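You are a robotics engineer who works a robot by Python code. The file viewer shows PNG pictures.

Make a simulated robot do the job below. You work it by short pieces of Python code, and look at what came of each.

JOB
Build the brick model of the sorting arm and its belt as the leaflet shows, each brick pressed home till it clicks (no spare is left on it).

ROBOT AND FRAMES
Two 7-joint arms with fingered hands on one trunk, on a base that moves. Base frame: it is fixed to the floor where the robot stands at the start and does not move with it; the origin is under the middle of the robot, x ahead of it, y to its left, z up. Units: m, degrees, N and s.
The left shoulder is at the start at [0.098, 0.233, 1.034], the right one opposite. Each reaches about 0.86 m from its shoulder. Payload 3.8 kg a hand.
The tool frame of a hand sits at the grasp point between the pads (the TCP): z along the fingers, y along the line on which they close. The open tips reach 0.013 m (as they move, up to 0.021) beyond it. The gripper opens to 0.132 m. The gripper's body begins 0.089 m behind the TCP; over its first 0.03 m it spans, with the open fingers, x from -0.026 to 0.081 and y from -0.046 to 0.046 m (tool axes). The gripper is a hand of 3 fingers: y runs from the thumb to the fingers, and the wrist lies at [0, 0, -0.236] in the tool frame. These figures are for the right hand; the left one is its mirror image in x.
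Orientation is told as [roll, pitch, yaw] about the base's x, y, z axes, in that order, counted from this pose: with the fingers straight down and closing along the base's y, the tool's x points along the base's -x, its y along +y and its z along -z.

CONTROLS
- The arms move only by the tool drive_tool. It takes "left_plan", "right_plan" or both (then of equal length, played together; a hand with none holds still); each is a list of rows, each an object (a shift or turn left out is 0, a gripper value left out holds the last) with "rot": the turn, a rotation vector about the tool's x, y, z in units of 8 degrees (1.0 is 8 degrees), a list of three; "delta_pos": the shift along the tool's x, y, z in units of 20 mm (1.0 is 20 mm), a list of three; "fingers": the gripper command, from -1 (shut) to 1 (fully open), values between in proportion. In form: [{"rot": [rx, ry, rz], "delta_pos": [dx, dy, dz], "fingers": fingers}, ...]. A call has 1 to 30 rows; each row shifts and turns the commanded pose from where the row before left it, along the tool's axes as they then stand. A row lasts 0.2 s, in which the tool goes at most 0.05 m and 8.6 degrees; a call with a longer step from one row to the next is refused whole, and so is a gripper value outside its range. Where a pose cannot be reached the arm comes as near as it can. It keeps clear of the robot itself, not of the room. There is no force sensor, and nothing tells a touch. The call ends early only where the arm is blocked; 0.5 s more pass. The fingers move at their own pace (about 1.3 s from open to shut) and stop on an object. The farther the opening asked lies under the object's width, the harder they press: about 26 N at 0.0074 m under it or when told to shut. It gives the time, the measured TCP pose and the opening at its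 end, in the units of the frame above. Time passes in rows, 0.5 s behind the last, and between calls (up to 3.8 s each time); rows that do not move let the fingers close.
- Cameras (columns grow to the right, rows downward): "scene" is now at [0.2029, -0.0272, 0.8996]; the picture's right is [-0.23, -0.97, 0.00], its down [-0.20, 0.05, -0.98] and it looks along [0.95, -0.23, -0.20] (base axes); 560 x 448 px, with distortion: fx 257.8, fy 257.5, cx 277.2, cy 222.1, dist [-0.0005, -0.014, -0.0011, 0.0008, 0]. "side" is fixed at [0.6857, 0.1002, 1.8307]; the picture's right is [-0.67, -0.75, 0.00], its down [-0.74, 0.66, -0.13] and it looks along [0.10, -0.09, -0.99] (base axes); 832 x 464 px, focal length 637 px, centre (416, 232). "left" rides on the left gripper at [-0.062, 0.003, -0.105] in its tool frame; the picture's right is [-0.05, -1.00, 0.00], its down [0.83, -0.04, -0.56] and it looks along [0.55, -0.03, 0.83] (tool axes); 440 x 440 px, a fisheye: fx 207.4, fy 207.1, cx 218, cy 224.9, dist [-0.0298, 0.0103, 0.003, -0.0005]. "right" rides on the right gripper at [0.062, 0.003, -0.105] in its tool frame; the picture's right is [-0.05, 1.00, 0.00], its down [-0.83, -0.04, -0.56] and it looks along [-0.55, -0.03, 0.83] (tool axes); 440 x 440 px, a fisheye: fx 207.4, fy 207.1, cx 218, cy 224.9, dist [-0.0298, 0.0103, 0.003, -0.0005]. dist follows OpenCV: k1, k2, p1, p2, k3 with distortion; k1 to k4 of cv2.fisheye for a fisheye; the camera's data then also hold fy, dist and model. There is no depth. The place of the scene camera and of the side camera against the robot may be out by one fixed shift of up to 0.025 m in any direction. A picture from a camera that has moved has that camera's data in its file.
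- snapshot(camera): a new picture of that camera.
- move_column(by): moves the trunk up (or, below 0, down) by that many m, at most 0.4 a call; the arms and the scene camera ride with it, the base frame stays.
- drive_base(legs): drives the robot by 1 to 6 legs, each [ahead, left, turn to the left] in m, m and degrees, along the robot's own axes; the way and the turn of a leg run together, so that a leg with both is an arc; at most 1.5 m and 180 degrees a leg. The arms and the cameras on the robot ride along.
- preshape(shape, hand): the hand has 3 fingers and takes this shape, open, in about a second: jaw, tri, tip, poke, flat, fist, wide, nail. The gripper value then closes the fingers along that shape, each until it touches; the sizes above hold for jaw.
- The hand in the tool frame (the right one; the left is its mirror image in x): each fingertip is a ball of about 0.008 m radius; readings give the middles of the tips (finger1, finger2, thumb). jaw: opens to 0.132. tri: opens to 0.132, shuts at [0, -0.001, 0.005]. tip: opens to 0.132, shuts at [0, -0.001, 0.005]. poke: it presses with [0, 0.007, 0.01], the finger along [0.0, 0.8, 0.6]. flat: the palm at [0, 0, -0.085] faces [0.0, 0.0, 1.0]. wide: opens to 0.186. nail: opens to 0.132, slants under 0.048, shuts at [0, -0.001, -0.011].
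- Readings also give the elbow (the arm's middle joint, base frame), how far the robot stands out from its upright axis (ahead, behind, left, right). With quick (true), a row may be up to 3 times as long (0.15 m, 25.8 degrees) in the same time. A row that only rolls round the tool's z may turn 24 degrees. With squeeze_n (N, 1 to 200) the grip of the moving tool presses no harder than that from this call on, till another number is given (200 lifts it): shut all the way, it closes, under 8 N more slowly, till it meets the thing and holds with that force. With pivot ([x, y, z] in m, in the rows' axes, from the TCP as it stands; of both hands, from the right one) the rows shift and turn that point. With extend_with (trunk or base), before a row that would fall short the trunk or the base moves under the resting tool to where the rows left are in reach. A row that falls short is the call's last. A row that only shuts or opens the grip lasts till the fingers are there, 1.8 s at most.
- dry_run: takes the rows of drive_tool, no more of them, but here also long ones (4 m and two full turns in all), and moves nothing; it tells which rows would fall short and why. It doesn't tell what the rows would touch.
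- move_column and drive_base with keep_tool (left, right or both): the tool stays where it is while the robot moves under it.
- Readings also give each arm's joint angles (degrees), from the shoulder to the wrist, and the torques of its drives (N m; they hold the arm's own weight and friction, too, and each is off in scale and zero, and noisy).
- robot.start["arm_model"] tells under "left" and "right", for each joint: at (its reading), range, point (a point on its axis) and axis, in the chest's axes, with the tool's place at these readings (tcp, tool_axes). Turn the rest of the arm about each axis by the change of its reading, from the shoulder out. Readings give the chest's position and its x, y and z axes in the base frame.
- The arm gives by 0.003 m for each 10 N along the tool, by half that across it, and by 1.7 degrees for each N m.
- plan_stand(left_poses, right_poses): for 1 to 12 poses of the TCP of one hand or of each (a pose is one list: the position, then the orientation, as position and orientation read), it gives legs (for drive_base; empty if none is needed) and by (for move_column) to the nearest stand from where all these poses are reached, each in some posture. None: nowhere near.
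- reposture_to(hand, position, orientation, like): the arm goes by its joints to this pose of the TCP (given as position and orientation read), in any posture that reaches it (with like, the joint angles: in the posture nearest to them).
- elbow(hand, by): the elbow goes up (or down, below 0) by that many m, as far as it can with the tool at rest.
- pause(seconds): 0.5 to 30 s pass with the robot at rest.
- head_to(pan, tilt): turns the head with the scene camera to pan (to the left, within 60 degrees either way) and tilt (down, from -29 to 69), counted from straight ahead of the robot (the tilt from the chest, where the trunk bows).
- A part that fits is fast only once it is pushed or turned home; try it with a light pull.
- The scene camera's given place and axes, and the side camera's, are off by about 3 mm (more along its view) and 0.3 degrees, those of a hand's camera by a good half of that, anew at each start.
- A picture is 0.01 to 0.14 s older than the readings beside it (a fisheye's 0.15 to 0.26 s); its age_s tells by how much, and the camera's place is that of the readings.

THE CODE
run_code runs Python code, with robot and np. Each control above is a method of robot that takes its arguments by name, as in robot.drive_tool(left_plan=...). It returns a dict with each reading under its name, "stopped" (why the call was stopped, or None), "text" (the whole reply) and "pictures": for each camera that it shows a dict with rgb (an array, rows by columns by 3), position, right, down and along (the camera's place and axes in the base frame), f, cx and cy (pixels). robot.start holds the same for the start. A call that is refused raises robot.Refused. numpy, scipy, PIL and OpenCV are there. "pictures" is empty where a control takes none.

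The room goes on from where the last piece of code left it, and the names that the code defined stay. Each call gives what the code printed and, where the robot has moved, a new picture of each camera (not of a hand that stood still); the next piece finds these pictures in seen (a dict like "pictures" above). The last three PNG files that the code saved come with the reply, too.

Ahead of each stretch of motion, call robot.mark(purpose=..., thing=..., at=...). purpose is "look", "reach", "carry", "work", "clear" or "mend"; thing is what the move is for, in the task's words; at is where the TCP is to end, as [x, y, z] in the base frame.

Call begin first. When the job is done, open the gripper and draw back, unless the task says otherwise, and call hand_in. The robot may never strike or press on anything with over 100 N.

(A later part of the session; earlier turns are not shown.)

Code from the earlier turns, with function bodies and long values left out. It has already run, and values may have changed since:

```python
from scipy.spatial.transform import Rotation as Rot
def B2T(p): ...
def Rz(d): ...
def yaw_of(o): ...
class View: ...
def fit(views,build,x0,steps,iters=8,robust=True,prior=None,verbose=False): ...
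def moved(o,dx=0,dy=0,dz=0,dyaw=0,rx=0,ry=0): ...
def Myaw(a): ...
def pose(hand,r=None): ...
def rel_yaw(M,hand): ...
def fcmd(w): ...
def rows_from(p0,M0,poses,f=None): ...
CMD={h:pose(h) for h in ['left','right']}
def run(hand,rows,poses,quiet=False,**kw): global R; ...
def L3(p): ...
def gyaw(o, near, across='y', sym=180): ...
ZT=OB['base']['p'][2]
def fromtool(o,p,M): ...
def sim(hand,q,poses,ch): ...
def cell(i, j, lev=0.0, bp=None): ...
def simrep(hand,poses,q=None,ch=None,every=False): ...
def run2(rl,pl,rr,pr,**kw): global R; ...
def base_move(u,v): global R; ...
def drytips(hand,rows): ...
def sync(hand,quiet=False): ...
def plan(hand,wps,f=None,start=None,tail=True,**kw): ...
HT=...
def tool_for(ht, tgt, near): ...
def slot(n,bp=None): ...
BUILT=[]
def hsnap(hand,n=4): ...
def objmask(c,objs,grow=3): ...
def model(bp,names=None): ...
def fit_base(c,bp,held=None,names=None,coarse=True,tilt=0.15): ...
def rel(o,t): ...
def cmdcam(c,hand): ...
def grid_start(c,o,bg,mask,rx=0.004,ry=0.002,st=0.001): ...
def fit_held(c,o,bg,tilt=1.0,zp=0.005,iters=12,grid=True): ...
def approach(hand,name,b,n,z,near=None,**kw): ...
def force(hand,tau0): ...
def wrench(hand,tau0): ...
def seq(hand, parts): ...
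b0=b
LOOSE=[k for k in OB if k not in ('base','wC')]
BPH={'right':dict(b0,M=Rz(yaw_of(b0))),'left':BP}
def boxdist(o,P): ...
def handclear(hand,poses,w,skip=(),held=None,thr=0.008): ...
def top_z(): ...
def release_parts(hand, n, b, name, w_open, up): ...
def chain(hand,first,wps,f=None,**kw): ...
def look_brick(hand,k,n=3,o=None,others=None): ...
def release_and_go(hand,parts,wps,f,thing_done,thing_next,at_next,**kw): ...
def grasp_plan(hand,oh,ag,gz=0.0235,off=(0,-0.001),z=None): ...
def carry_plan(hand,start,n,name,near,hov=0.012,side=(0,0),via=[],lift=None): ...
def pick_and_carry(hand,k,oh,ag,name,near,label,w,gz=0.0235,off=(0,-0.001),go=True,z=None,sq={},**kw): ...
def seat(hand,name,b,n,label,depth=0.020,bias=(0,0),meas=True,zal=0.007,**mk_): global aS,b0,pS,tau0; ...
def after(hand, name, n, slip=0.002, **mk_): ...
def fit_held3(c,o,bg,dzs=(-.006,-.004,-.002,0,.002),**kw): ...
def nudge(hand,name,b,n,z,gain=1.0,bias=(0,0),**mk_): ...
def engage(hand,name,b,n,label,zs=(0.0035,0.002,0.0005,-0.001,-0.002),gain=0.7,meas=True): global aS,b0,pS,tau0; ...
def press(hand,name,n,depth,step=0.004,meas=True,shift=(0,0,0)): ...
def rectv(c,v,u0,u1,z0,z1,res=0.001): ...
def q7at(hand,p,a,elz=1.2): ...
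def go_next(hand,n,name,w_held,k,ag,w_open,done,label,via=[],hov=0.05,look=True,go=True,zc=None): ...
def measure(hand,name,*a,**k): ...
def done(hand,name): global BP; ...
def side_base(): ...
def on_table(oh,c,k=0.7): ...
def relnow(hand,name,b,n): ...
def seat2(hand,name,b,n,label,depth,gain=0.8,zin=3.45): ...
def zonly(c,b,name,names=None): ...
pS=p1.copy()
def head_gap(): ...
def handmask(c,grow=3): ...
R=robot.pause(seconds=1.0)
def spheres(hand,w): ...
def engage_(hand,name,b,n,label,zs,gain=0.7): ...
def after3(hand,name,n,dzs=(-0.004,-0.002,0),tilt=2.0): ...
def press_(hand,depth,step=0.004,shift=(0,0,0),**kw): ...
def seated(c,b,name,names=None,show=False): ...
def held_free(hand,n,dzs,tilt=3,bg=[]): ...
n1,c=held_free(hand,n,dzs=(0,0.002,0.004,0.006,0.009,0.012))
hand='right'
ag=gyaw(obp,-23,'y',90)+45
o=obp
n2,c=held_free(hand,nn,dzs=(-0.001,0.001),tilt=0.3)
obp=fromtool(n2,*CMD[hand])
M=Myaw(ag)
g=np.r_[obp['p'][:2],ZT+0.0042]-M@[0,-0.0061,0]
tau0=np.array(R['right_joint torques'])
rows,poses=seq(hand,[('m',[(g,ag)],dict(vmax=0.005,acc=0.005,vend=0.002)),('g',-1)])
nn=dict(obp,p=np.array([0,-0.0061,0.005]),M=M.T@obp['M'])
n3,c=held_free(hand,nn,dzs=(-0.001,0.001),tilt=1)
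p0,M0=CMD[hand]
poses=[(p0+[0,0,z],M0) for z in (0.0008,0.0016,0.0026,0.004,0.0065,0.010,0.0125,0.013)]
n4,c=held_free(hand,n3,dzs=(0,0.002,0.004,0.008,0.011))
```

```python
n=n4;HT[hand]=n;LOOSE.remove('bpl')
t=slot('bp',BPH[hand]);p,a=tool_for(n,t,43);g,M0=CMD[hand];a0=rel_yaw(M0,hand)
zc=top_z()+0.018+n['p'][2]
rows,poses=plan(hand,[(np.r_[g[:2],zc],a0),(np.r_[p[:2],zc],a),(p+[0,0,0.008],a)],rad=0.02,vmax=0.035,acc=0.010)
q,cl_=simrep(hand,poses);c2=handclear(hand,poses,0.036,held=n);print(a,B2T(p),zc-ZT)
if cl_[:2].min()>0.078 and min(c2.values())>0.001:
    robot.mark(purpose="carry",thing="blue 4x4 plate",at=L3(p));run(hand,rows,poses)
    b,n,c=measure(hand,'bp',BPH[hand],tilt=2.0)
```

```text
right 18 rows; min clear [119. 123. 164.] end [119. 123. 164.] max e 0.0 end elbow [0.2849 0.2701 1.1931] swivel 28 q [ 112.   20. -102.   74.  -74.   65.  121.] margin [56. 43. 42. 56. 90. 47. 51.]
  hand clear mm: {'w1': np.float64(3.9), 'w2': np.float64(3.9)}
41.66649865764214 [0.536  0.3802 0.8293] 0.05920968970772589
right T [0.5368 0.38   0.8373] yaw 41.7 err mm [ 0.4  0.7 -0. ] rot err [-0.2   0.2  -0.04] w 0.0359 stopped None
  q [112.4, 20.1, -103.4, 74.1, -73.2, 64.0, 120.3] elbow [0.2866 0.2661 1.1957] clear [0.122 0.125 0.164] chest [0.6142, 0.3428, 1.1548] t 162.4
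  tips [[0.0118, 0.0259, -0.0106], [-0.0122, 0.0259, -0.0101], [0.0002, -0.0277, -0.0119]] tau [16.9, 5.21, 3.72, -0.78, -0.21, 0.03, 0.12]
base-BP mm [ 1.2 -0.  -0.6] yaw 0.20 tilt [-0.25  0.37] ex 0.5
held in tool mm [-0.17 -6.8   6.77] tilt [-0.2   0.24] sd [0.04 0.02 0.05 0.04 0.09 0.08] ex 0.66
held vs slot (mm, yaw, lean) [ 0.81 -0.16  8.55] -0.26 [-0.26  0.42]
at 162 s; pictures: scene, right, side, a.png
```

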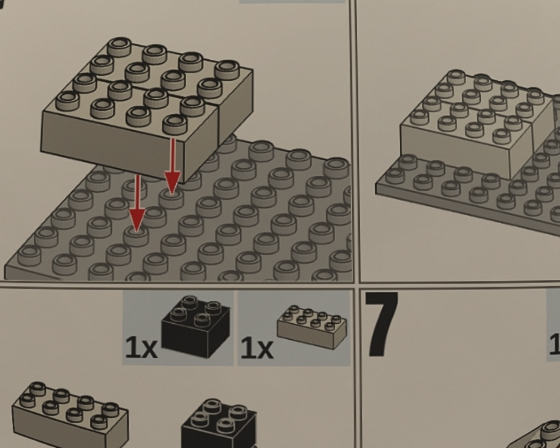

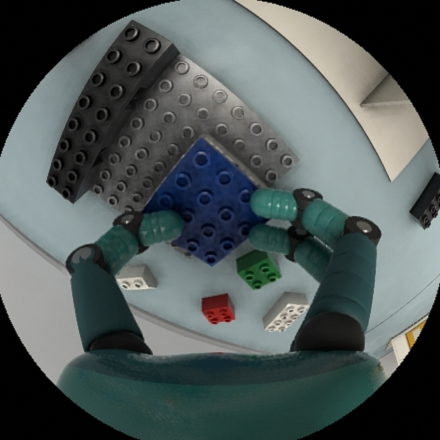

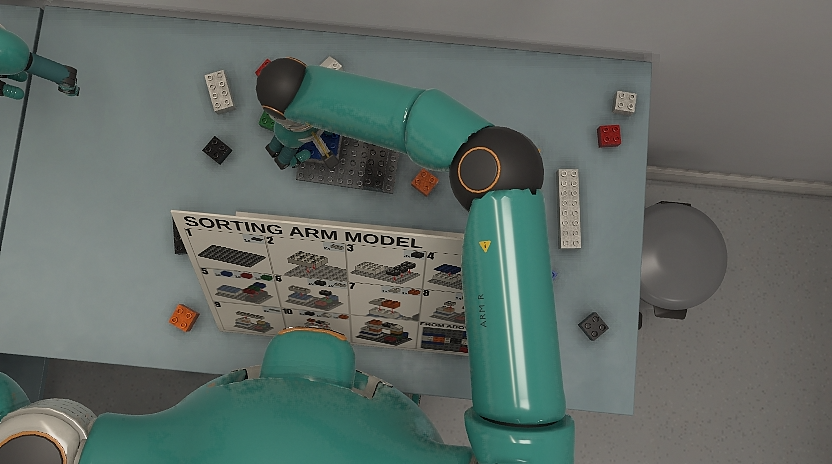

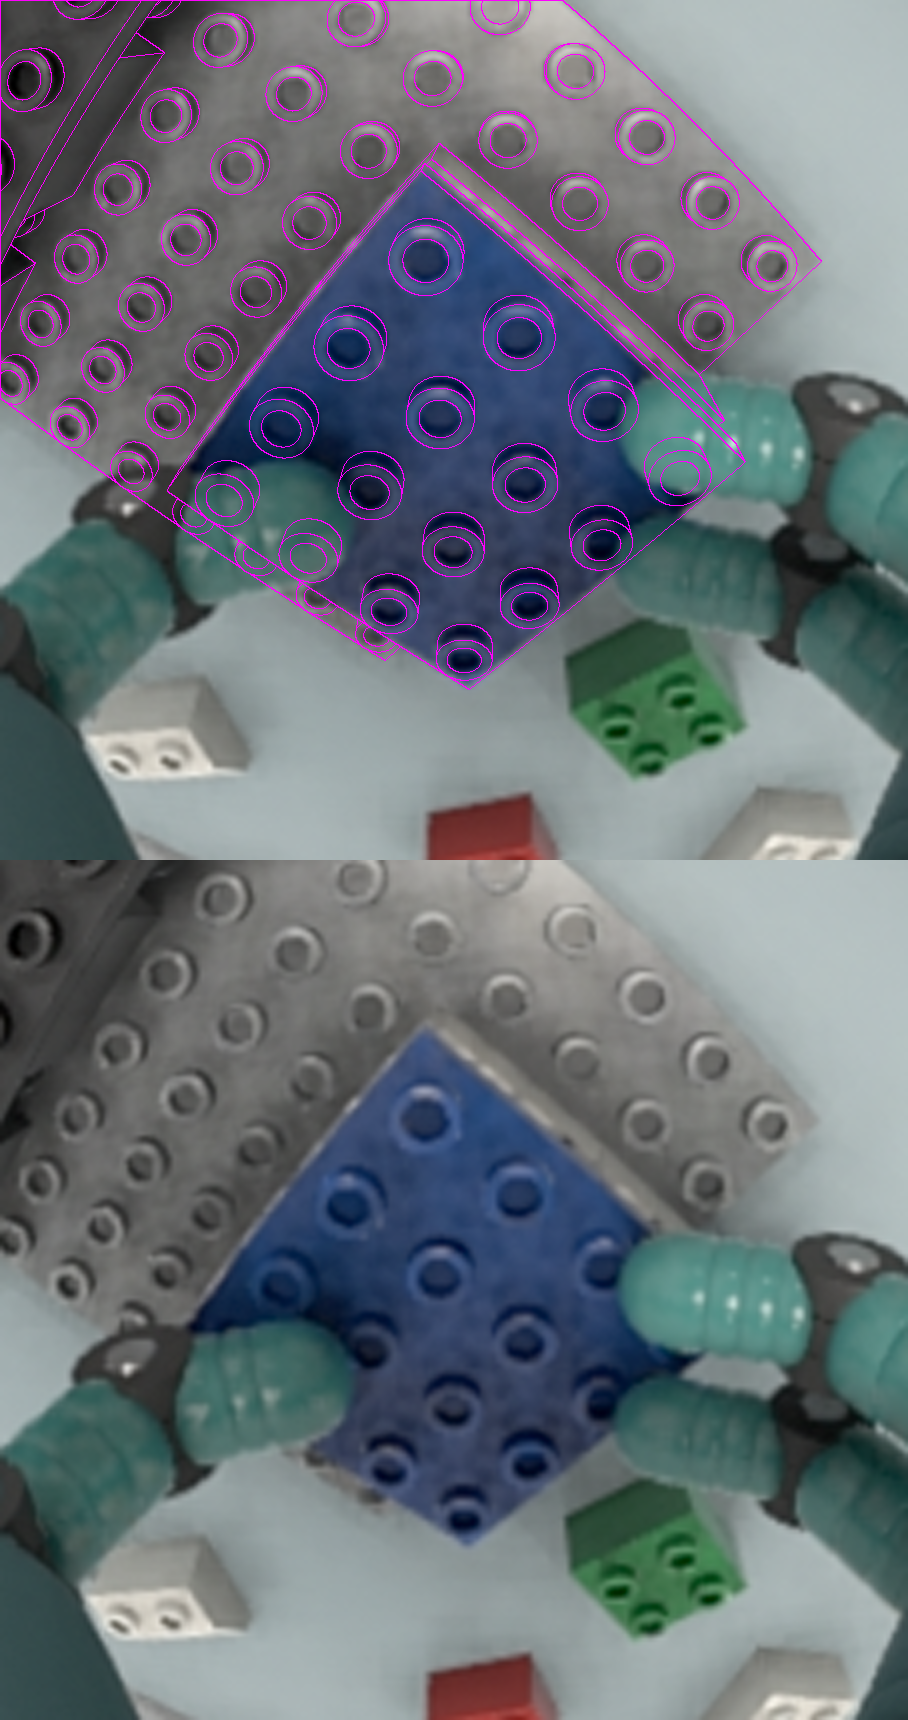

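```python
b,n,c=nudge(hand,'bp',b,n,0.0053,tilt=2.0,show=False)
```

```text
step [-0.79  0.18 -3.25] 3 rows
base-BP mm [ 0.9 -0.6 -0.4] yaw 0.45 tilt [-0.27  0.33] ex 0.51
held in tool mm [-0.08 -6.76  6.62] tilt [-0.36  0.18] sd [0.04 0.03 0.06 0.04 0.09 0.08] ex 0.66
held vs slot (mm, yaw, lean) [-0.56 -0.16  5.22] -0.24 [-0.37  0.56]
at 163 s; pictures: scene, side
```

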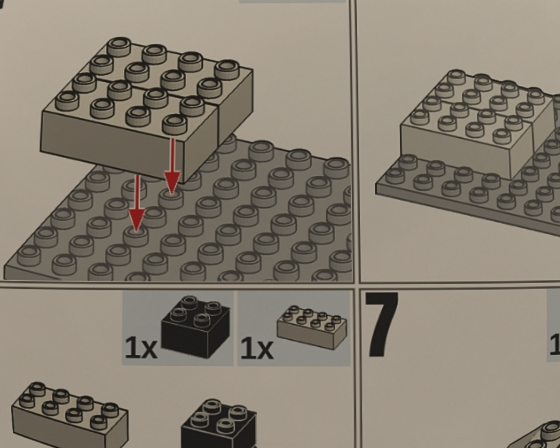

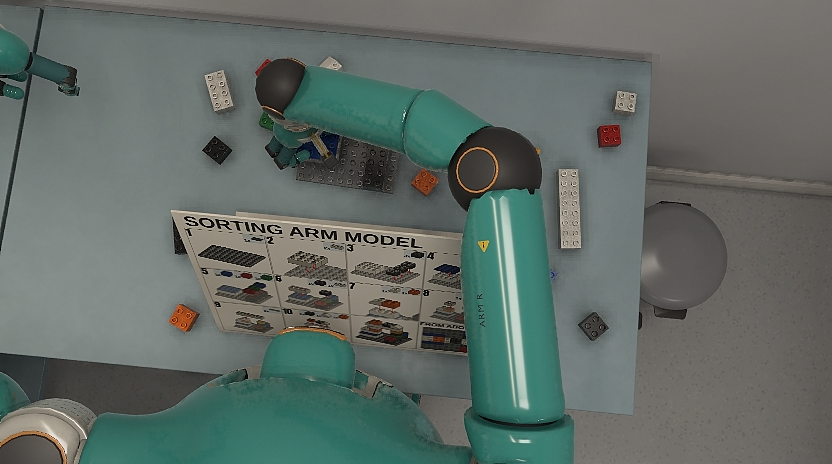

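```python
engage_(hand,'bp',b,n,"blue 4x4 plate",zs=(0.0043,0.0035,0.002,0.0005,-0.0005),gain=0.9)
b,n,c=after3(hand,'bp',n,dzs=(-0.002,0));print(R['right_width'],R['right_fingertips'])
```

```text
5 rows F(tool) [  4.2   0.7 -11.1] M [ 0.12 -0.45  0.01] read-cmd [-1.3  1.1  5.7]
arm gave [-0.1  0.2 -3.4] in tool [ 0.12 -6.78  5.73] ex 0.51 0.68 
held vs slot [ 0.14 -0.01  3.8 ] -0.23 [-0.67  0.37] z on grid (np.float64(-0.27), np.float64(0.35))
0.0366 [[0.0118, 0.0259, -0.0106], [-0.0122, 0.0259, -0.0101], [0.0002, -0.0277, -0.0119]]
at 164 s; pictures: scene, side, a.png
```

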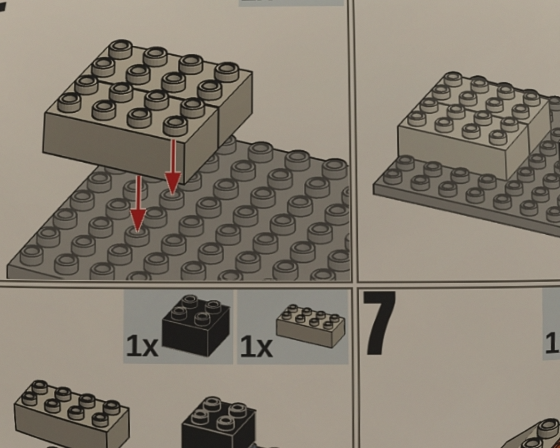

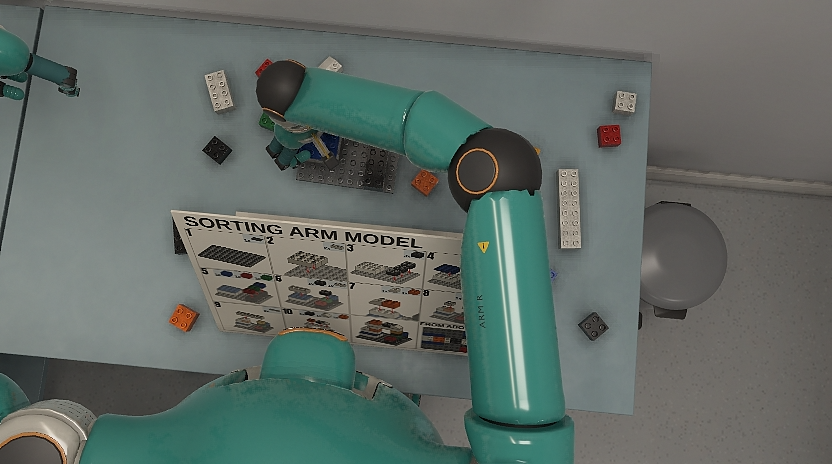

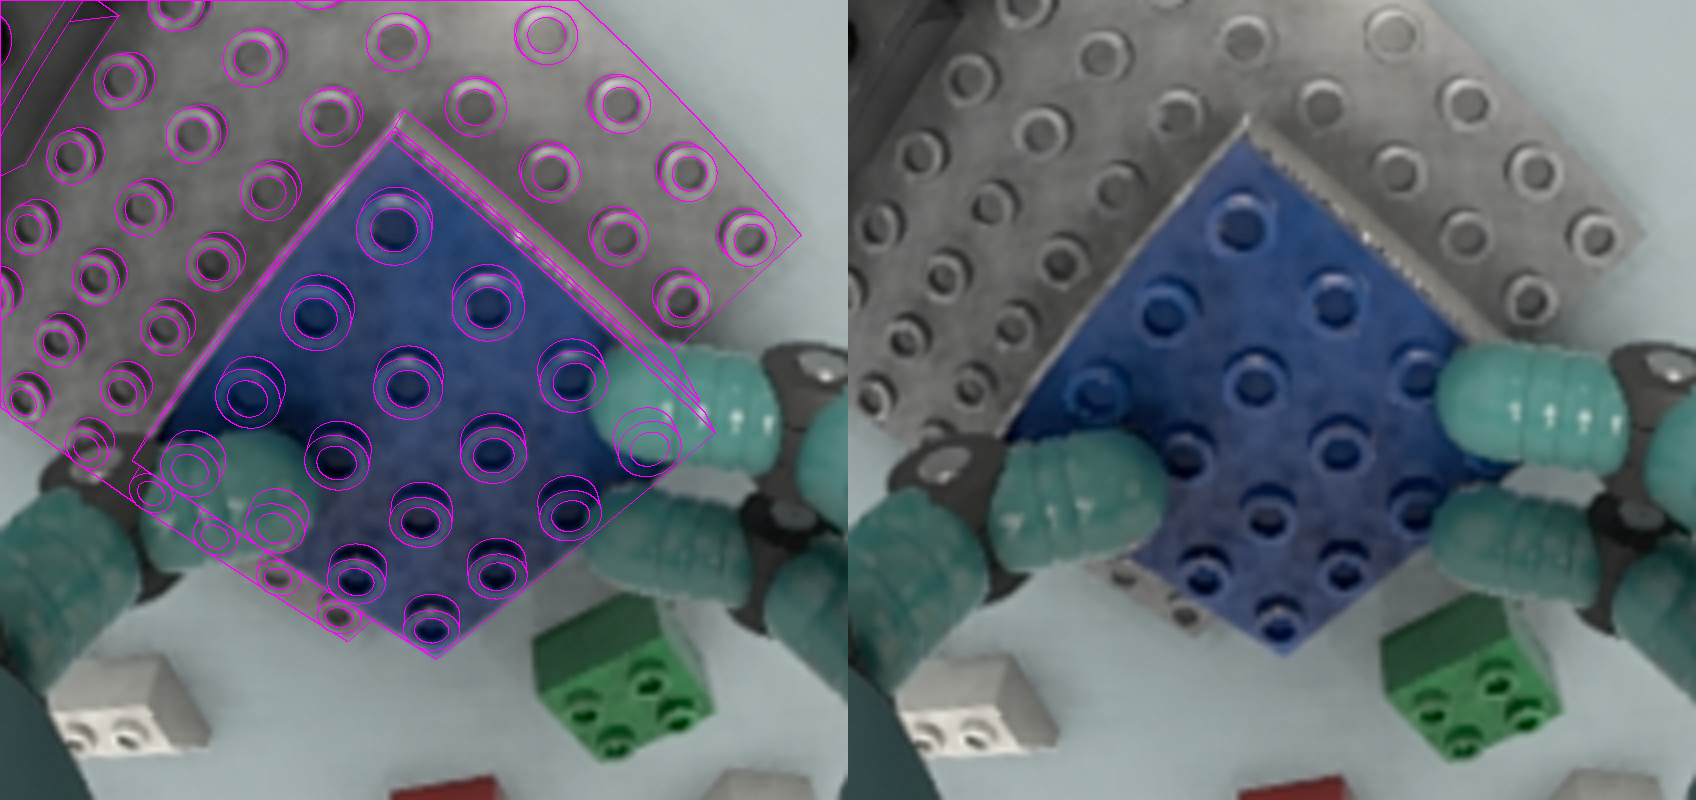

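```python
def zscan(c,b,name,zs=np.arange(-1.5,5.1,0.5)):
    t=slot(name,b);bg=model(b,[k for k in BUILT if k!=name]);v=View(c,[t,moved(t,0,0,0.004)],mask=handmask(c,2))
    e=[np.sum(v.res([dict(t,p=t['p']+b['M'][:,2]*z/1000)]+bg)[0]**2) for z in zs];i=int(np.argmin(e))
    x,s_,ex=fit([v],lambda x:[dict(t,p=t['p']+b['M'][:,2]*x[0])]+bg,[zs[i]/1000],[.0004],iters=6);return round(float(x[0])*1000,2),round(float(ex[0]),2)
print('before',zscan(c,b,'bp'))
press_(hand,0.017,squeeze_n=14)
b,n,c=after3(hand,'bp',n,dzs=(-0.002,0));print(zscan(c,b,'bp'))
```

```text
before (3.77, 0.66)
6 rows F(tool) [  9.6   1.  -37.5] M [ 0.53 -0.33  0.16] read-cmd [ 0.8  2.3 19.2] w 0.0377 [[0.0121, 0.0244, -0.0132], [-0.0119, 0.0243, -0.0125], [-0.0002, -0.0287, -0.0143]]
arm gave [ -0.5  -0.4 -17.7] in tool [ 0.22 -7.59  4.15] ex 0.54 0.7 
held vs slot [0.08 0.06 3.1 ] -0.23 [-0.4   0.81] z on grid (np.float64(-0.65), np.float64(0.39))
(3.33, 0.66)
at 166 s; pictures: scene, side, a.png
```

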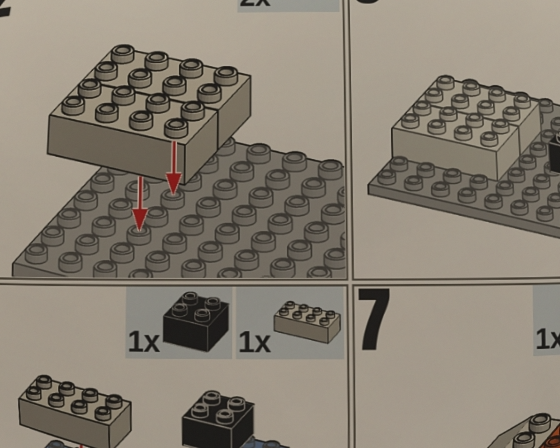

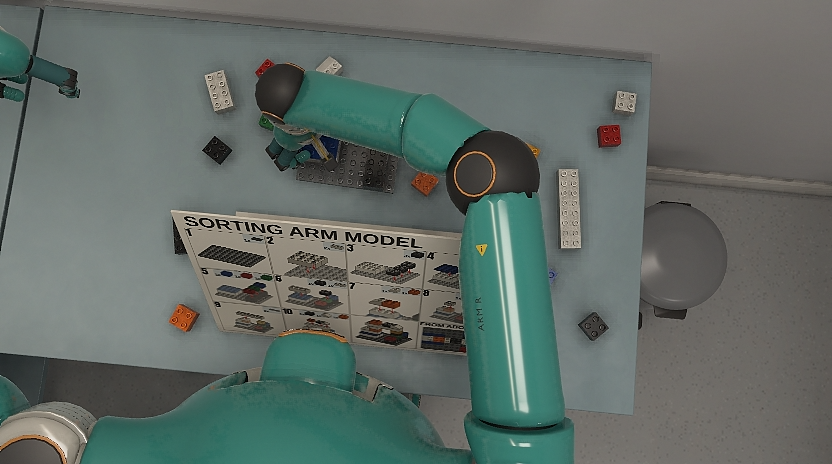

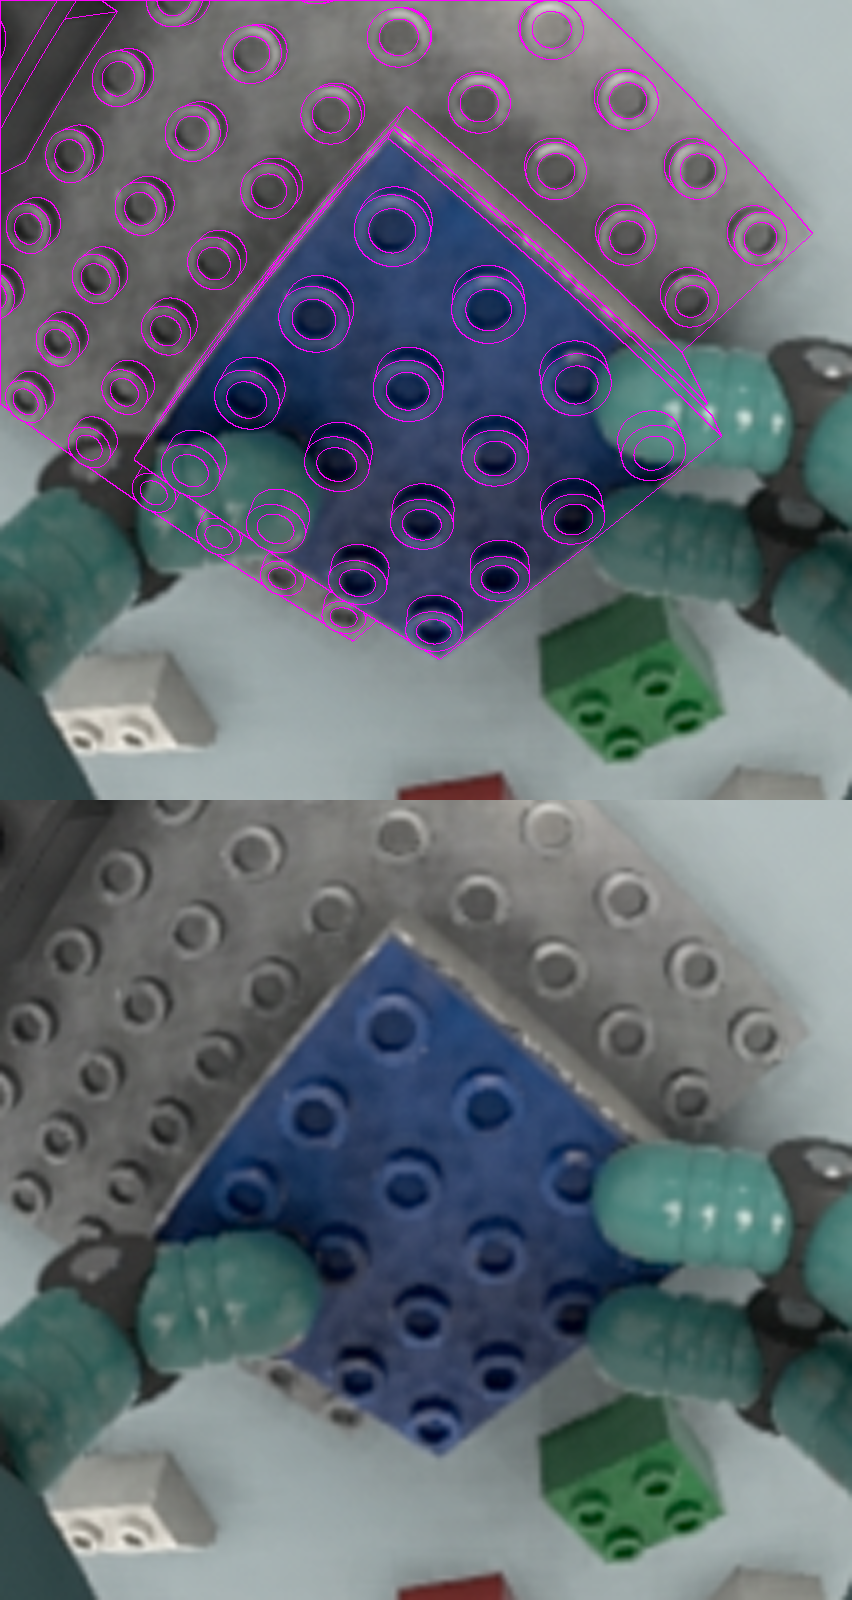

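```python
press_(hand,0.024,step=0.003,squeeze_n=14)
b,n,c=after3(hand,'bp',n,dzs=(-0.002,0,0.002));print(zscan(c,b,'bp'))
```

```text
4 rows F(tool) [ 11.6  -0.9 -46.3] M [-0.17 -0.28 -0.  ] read-cmd [ 0.2  1.2 24.6] w 0.0385 [[0.0117, 0.0249, -0.0141], [-0.0119, 0.0243, -0.0125], [0.0002, -0.0304, -0.0132]]
arm gave [ -1.   -0.6 -22.4] in tool [ 0.56 -7.87  3.38] ex 0.54 0.74 
held vs slot [0.05 0.07 1.66] -0.17 [-0.81  2.42] z on grid (np.float64(-1.18), np.float64(0.45))
(2.48, 0.56)
at 167 s; pictures: scene, side, a.png
```

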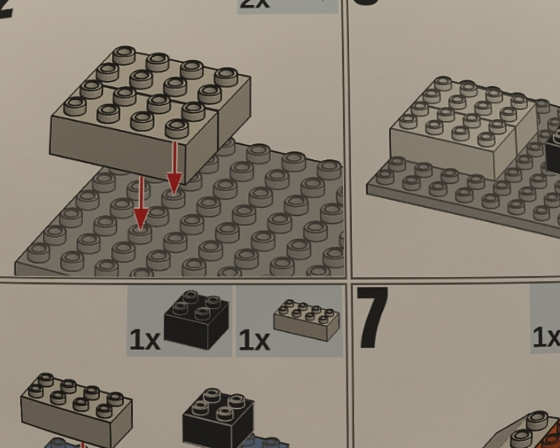

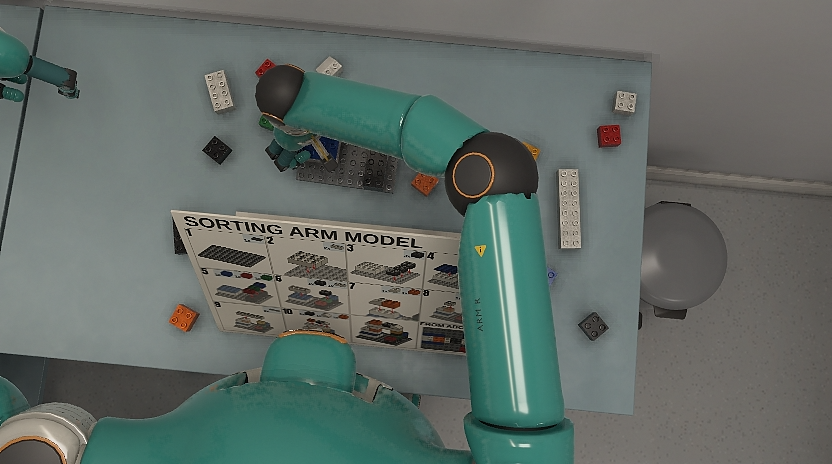

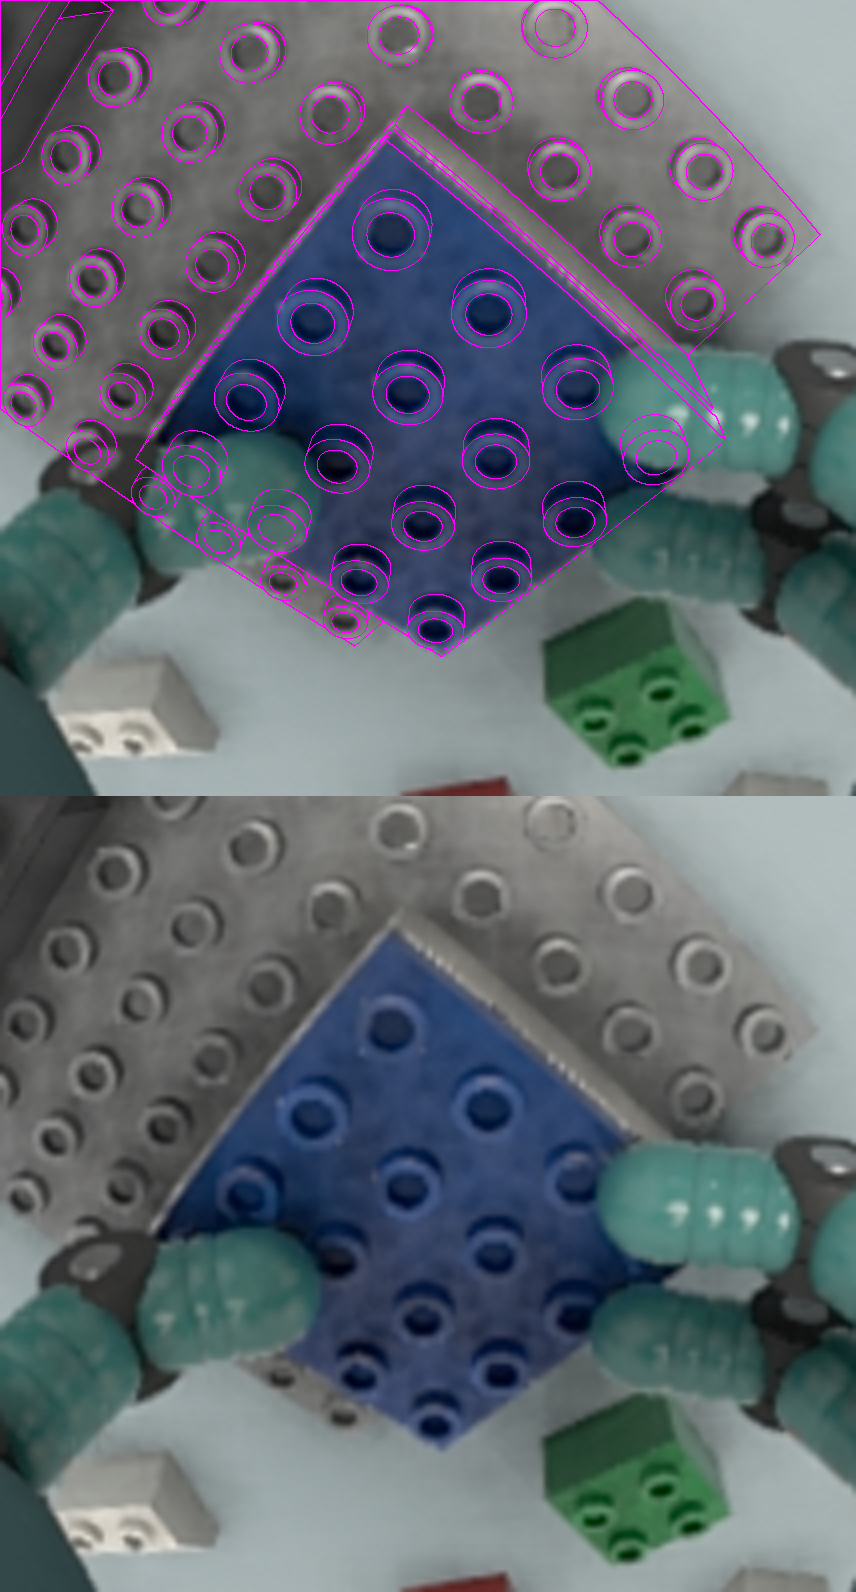

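```python
p0,M0=CMD[hand];ax=BPH[hand]['M'][:,0]
poses=[(np.r_[p0[:2],pS[2]-d],Rot.from_rotvec(ax*np.radians(t_)).as_matrix()@M0) for d,t_ in ((0.026,0.8),(0.028,1.5),(0.0285,1.5))]
print('up lean in slot frame',BPH[hand]['M'].T@(-poses[-1][1][:,2]))
run(hand,rows_from(p0,M0,poses),poses,quiet=True,squeeze_n=18);print(wrench(hand,tau0),np.round((pose(hand)[0]-CMD[hand][0])*1000,1),R['right_width'],R['right_fingertips'],R['stopped'])
b,n,c=after3(hand,'bp',n,dzs=(-0.002,0,0.002),tilt=3);print(zscan(c,b,'bp'),seated(c,b,'bp'))
```

```text
up lean in slot frame [ 0.     -0.0262  0.9997]
right T [0.5407 0.3832 0.8312] yaw 41.9 err mm [ 5.   1.1 30.9] rot err [-0.05 -0.03  0.27] w 0.0357 stopped stopped in row 2 (right hand): the arm was blocked; the commanded pose is now the measured one
  q [112.4, 19.1, -104.1, 73.7, -75.0, 62.8, 121.6] elbow [0.2914 0.2711 1.1961] clear [0.12  0.121 0.161] chest [0.6136, 0.3417, 1.1545] t 167.5
  tips [[0.012, 0.0253, -0.0122], [-0.0118, 0.0251, -0.0108], [0.0001, -0.0276, -0.012]] tau [13.32, 3.54, 2.29, -0.27, 0.07, 0.35, 0.07]
clock: 167.5
left_position: [1.1905, 0.2591, 1.0623]
left_orientation: [0.0, -0.2, -47.4]
left_width: 0.0499
left_shape: jaw
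left_fingertips: [[-0.012, 0.0316, 0.0048], [0.0122, 0.0321, 0.0056], [-0.0001, -0.0333, 0.0039]]
left_joint angles: [101.8, 88.7, -70.8, 98.7, -74.3, 97.2, -55.8]
left_joint torques: [11.1, 3.94, 7.01, -1.91, 0.04, -0.06, 0.06]
left_elbow: [1.1191, 0.5462, 1.2515]
right_pos
F(tool) [-0.5 -0.4 -5.9] M [-0.07 -0.24 -0.02] [0. 0. 0.] 0.0357 [[0.012, 0.0253, -0.0122], [-0.0118, 0.0251, -0.0108], [0.0001, -0.0276, -0.012]] stopped in row 2 (right hand): the arm was blocked; the commanded pose is now the measured one
arm gave [4.5 0.6 2.6] in tool [ 0.53 -7.62  5.26] ex 0.56 0.73 
held vs slot [ 0.05 -0.01  0.84] -0.12 [-0.45  1.43] z on grid (np.float64(1.18), np.float64(0.65))
(1.2, 0.65) z 0.79 corners [ 1.47  1.75  0.11 -0.17] ex 0.74
at 167 s; pictures: scene, right, left, side, a.png
```

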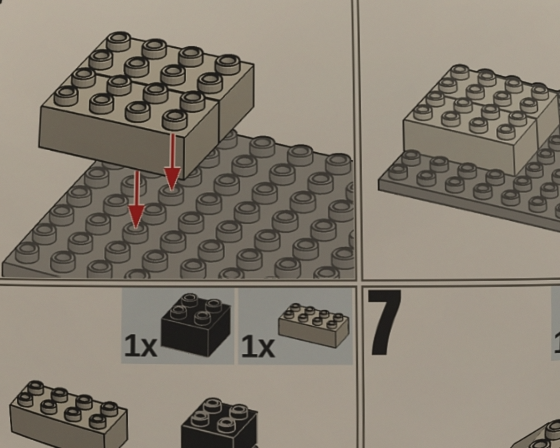

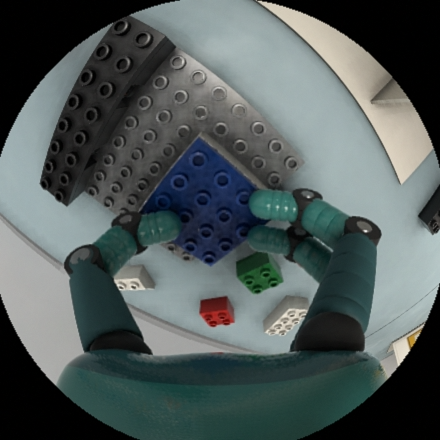

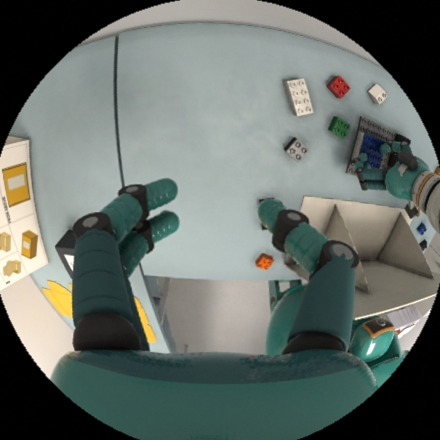

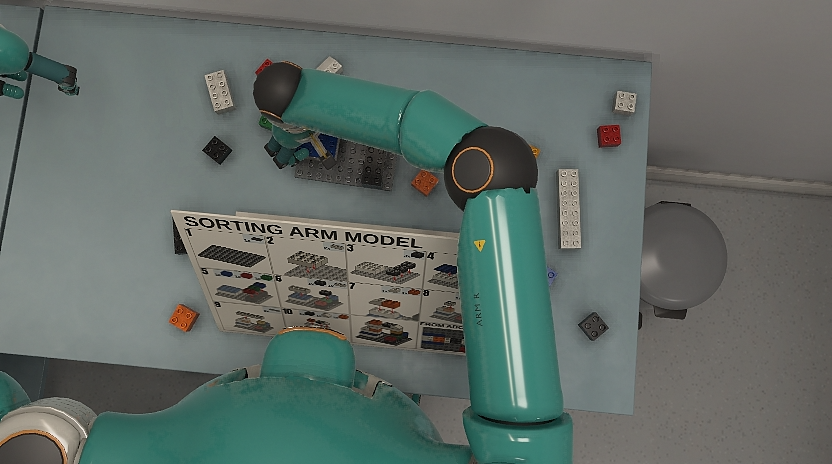

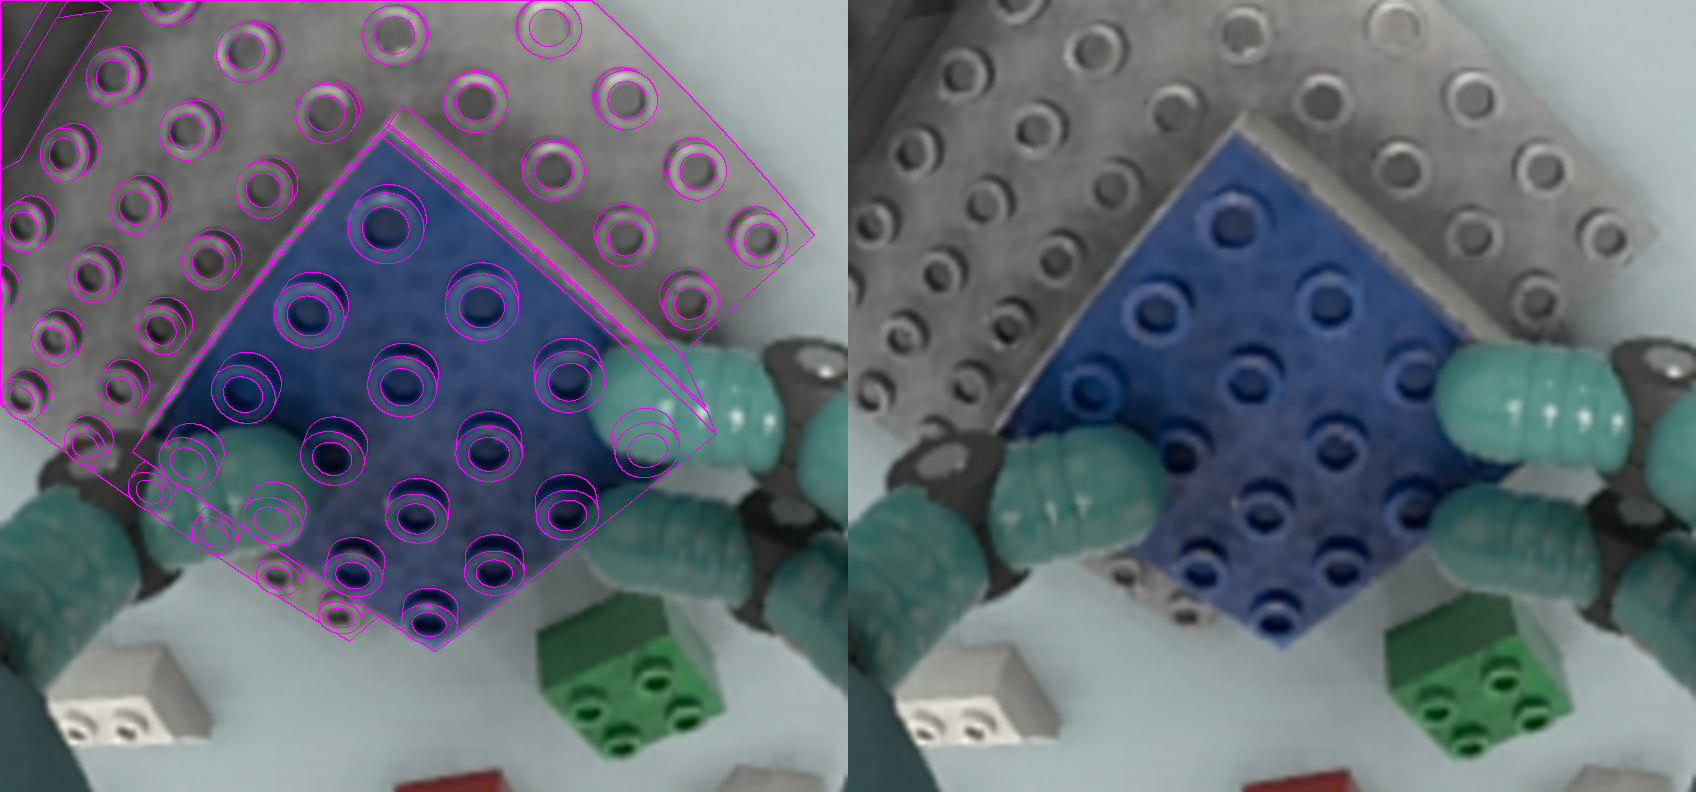

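```python
def sync2(hand,N=24):
    rg=np.random.default_rng(1);A=[];B=[];m=np.mean(R[hand+'_fingertips'],0)
    for i in range(N):
        d=np.r_[rg.uniform(-.12,.12,2),rg.uniform(-.15,-.0)]
        tp,t=drytips(hand,[{'delta_pos':list(d/.02),'rot':[0,0,0]}])
        if 'every row' in t: A.append(d+m);B.append(tp.mean(0))
    A=np.array(A);B=np.array(B);M=Rot.align_vectors(B-B.mean(0),A-A.mean(0))[0].as_matrix();p=(B-A@M.T).mean(0)
    print(hand,len(A),'cmd shift',np.round((p-CMD[hand][0])*1000,1),'rot',np.round(np.degrees(Rot.from_matrix(CMD[hand][1].T@M).as_rotvec()),2),'sd',np.round((B-A@M.T).std(0)*1000,2))
    return p,M
ps=sync2('right');pl=sync2('left')
nb,x=side_base()
```

```text
right 21 cmd shift [-1.6 -0.9 -4.5] rot [-0.24  0.43  0.01] sd [0.21 0.16 0.16]
left 24 cmd shift [ 0.2 -0.2 -1.1] rot [-0.05  0.05  0.01] sd [0.1  0.11 0.27]
side: base moved since last [ 0.61 -0.57 -0.11] T [0.4869 0.386  0.7985] yaw 357.15 [0.09]
at 167 s; pictures: scene, side
```

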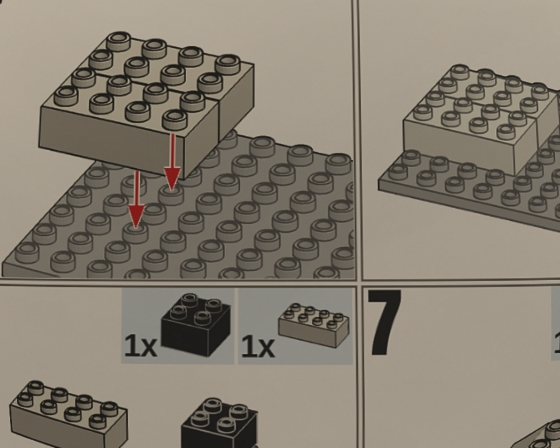

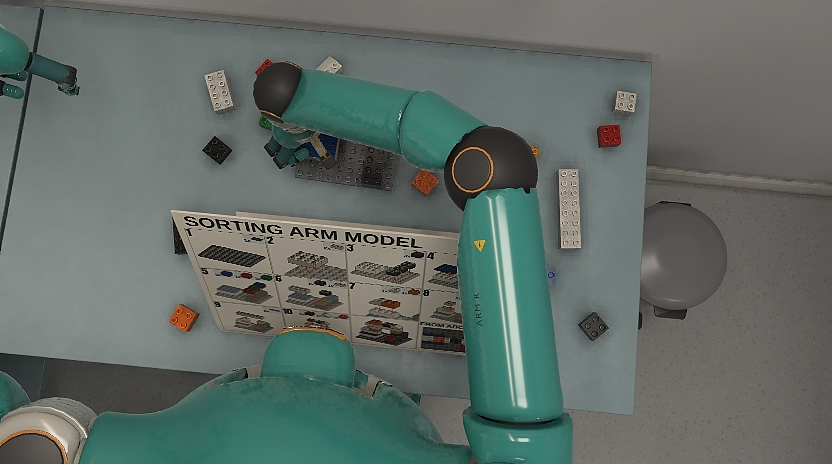

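```python
CMD['right']=ps;b=dict(b,M=Rz(yaw_of(b)),p=np.r_[b['p'][:2],b0['p'][2]]);BPH[hand]=b
t=slot('bp',b);ag=gyaw(t,-3,'y',90)+45;M=Myaw(ag);p0,M0=CMD[hand]
g=t['p']+[0,0,0.0008+0.0057]-M@[-0.0113,-0.0062,0]
pr=pose(hand)[0]
rows,poses=seq(hand,[('g',fcmd(0.041))])
r2,p2=plan(hand,[(np.r_[pr[:2],g[2]+0.008],ag)],vmax=0.006,acc=0.006,tail=False,vend=0.004)
r3,p3=plan(hand,[(g+[0,0,0.0075],ag)],start=p2[-1],f=fcmd(0.0185),vmax=0.008,acc=0.006)
print(ag,len(r2),len(r3),np.round((g-pr)*1000,1))
robot.mark(purpose="mend",thing="blue 4x4 plate (front edge not home)",at=L3(g));run(hand,rows+r2+r3,poses+p2+p3)
def plate_state(hand,name,b,hint=0.0):
    c=hsnap(hand);t=moved(slot(name,b),0,0,hint);b,s1,e1=fit_base(c,b,t);t=slot(name,b);p,M=CMD[hand]
    print('base-BPH',np.round((b['p']-BPH[hand]['p'])*1000,1),'ex',e1,'slot in tool',np.round(M.T@(t['p']-p)*1000,2),seated(c,b,name,show=True));return b,c
b,c=plate_state(hand,'bp',b,0.001)
```

```text
42.171092559081444 2 4 [-11.6  -0.4  -2.5]
right T [0.5332 0.3738 0.8376] yaw 42.0 err mm [-0.2  2.2  1.4] rot err [0.2  0.   0.17] w 0.0196 stopped None
  q [112.6, 20.8, -103.6, 76.1, -74.1, 63.5, 121.5] elbow [0.2832 0.2687 1.1978] clear [0.125 0.124 0.158] chest [0.614, 0.3423, 1.1552] t 169.8
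  tips [[0.0119, 0.0159, -0.0107], [-0.0119, 0.017, -0.0109], [0.0, -0.0182, -0.0116]] tau [16.88, 5.28, 4.02, -1.14, -0.2, 0.01, 0.15]
base-BPH [-1.3 -1.2  1. ] ex 0.56 slot in tool [-10.01  -7.47  12.89] z 0.78 corners [ 1.5   1.73  0.06 -0.17] ex 0.67
at 170 s; pictures: scene, right, side, a.png
```

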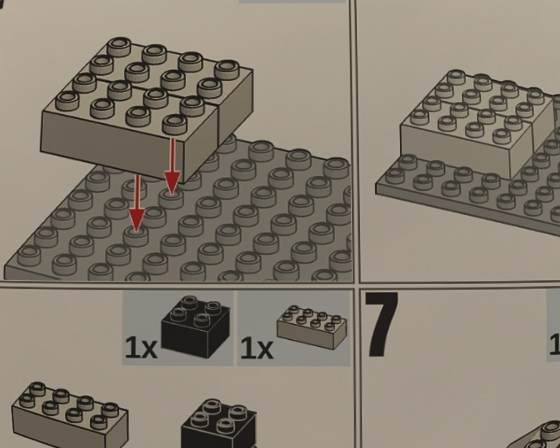

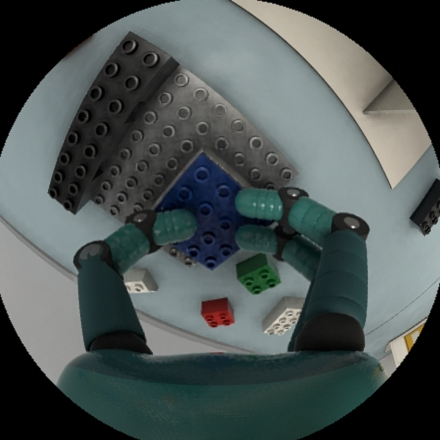

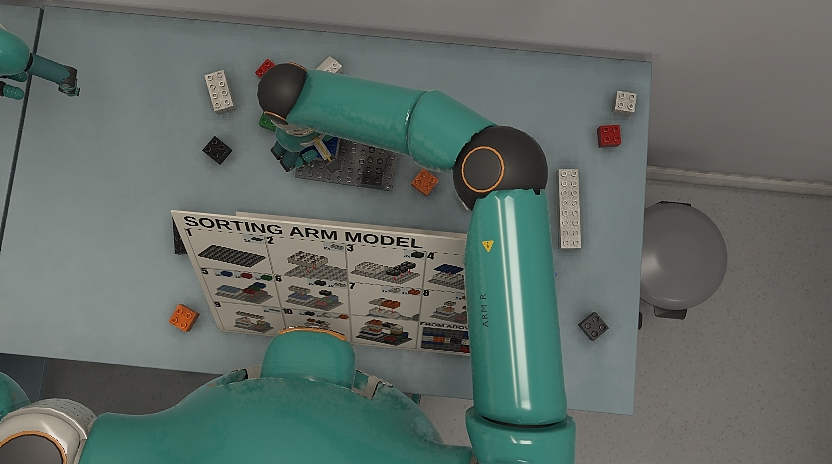

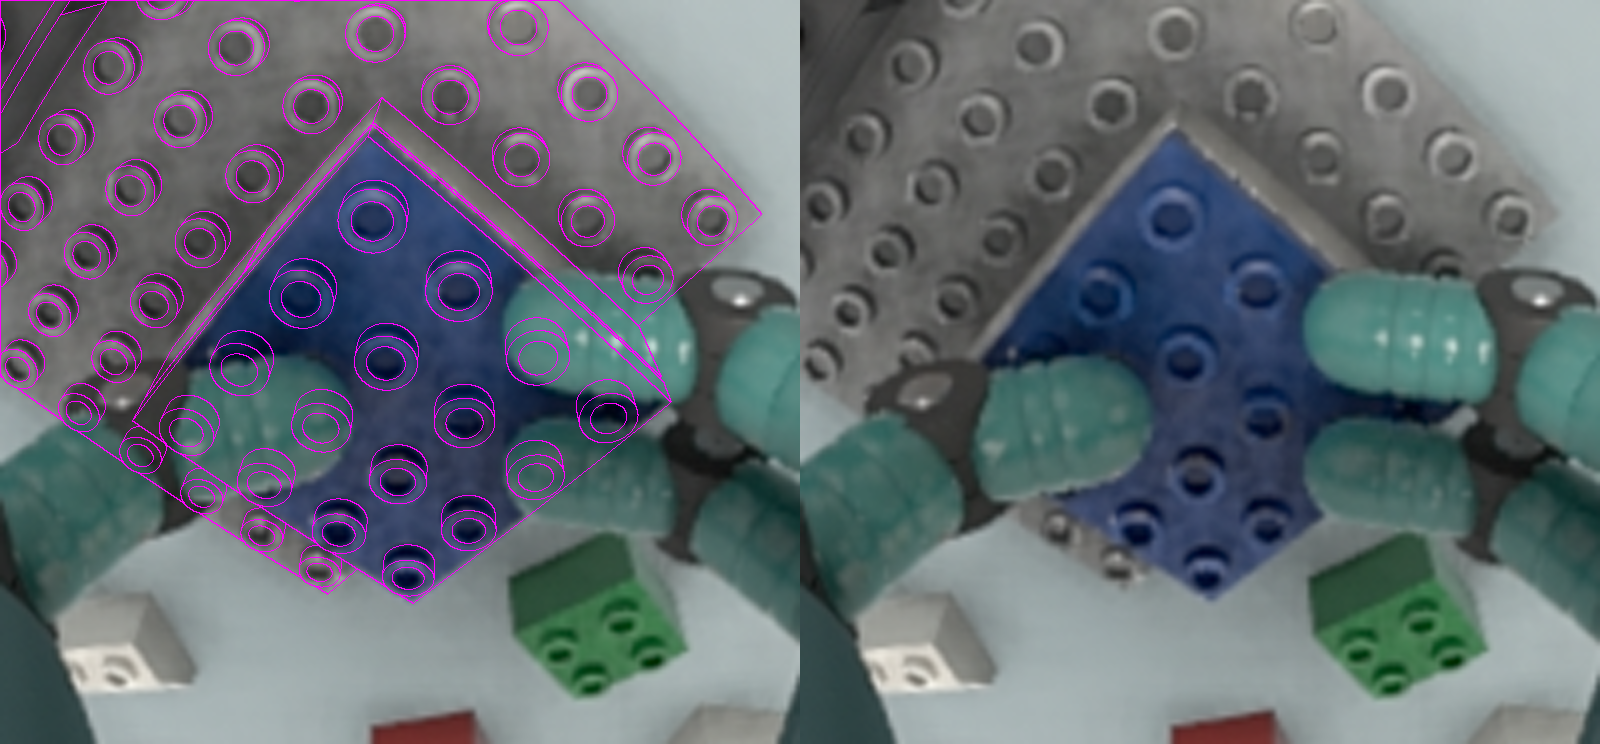

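```python
b=dict(b,M=Rz(yaw_of(b)));BPH[hand]=b;b0=b;t=slot('bp',b);ag=gyaw(t,-3,'y',90)+45;M=Myaw(ag)
pS=t['p']+[0,0,0.0057]-M@[-0.0113,-0.0066,0];aS=ag;tau0=np.array(R['right_joint torques'])
rows,poses=seq(hand,[('m',[(pS+[0,0,0.0003],ag)],dict(vmax=0.004,acc=0.005,vend=0.002,tail=False)),('g',-1)])
robot.mark(purpose="work",thing="press home: blue 4x4 plate",at=L3(pS));run(hand,rows,poses,quiet=True,squeeze_n=14);print(R['right_width'],R['right_fingertips'],wrench(hand,tau0))
press_(hand,0.0205,step=0.004)
dz=pose(hand)[0][2]-CMD[hand][0][2];b,c=plate_state(hand,'bp',moved(b0,0,0,-dz))
```

```text
0.0146 [[0.0118, 0.0154, -0.0106], [-0.012, 0.0153, -0.0112], [-0.0003, -0.0176, -0.0123]] F(tool) [-1.9  0.4 -5. ] M [0.15 0.35 0.04]
7 rows F(tool) [  7.9  -1.3 -44.9] M [-0.09  0.08  0.04] read-cmd [ 1.3  1.6 21.8] w 0.0168 [[0.0114, 0.0149, -0.0117], [-0.0121, 0.0154, -0.0127], [-0.0006, -0.0171, -0.0128]]
base-BPH [ -0.   -0.3 -19.6] ex 0.6 slot in tool [-11.51  -6.96   5.06] z 0.20 corners [ 0.4   0.51 -0.   -0.12] ex 0.71
at 173 s; pictures: scene, right, side, a.png
```

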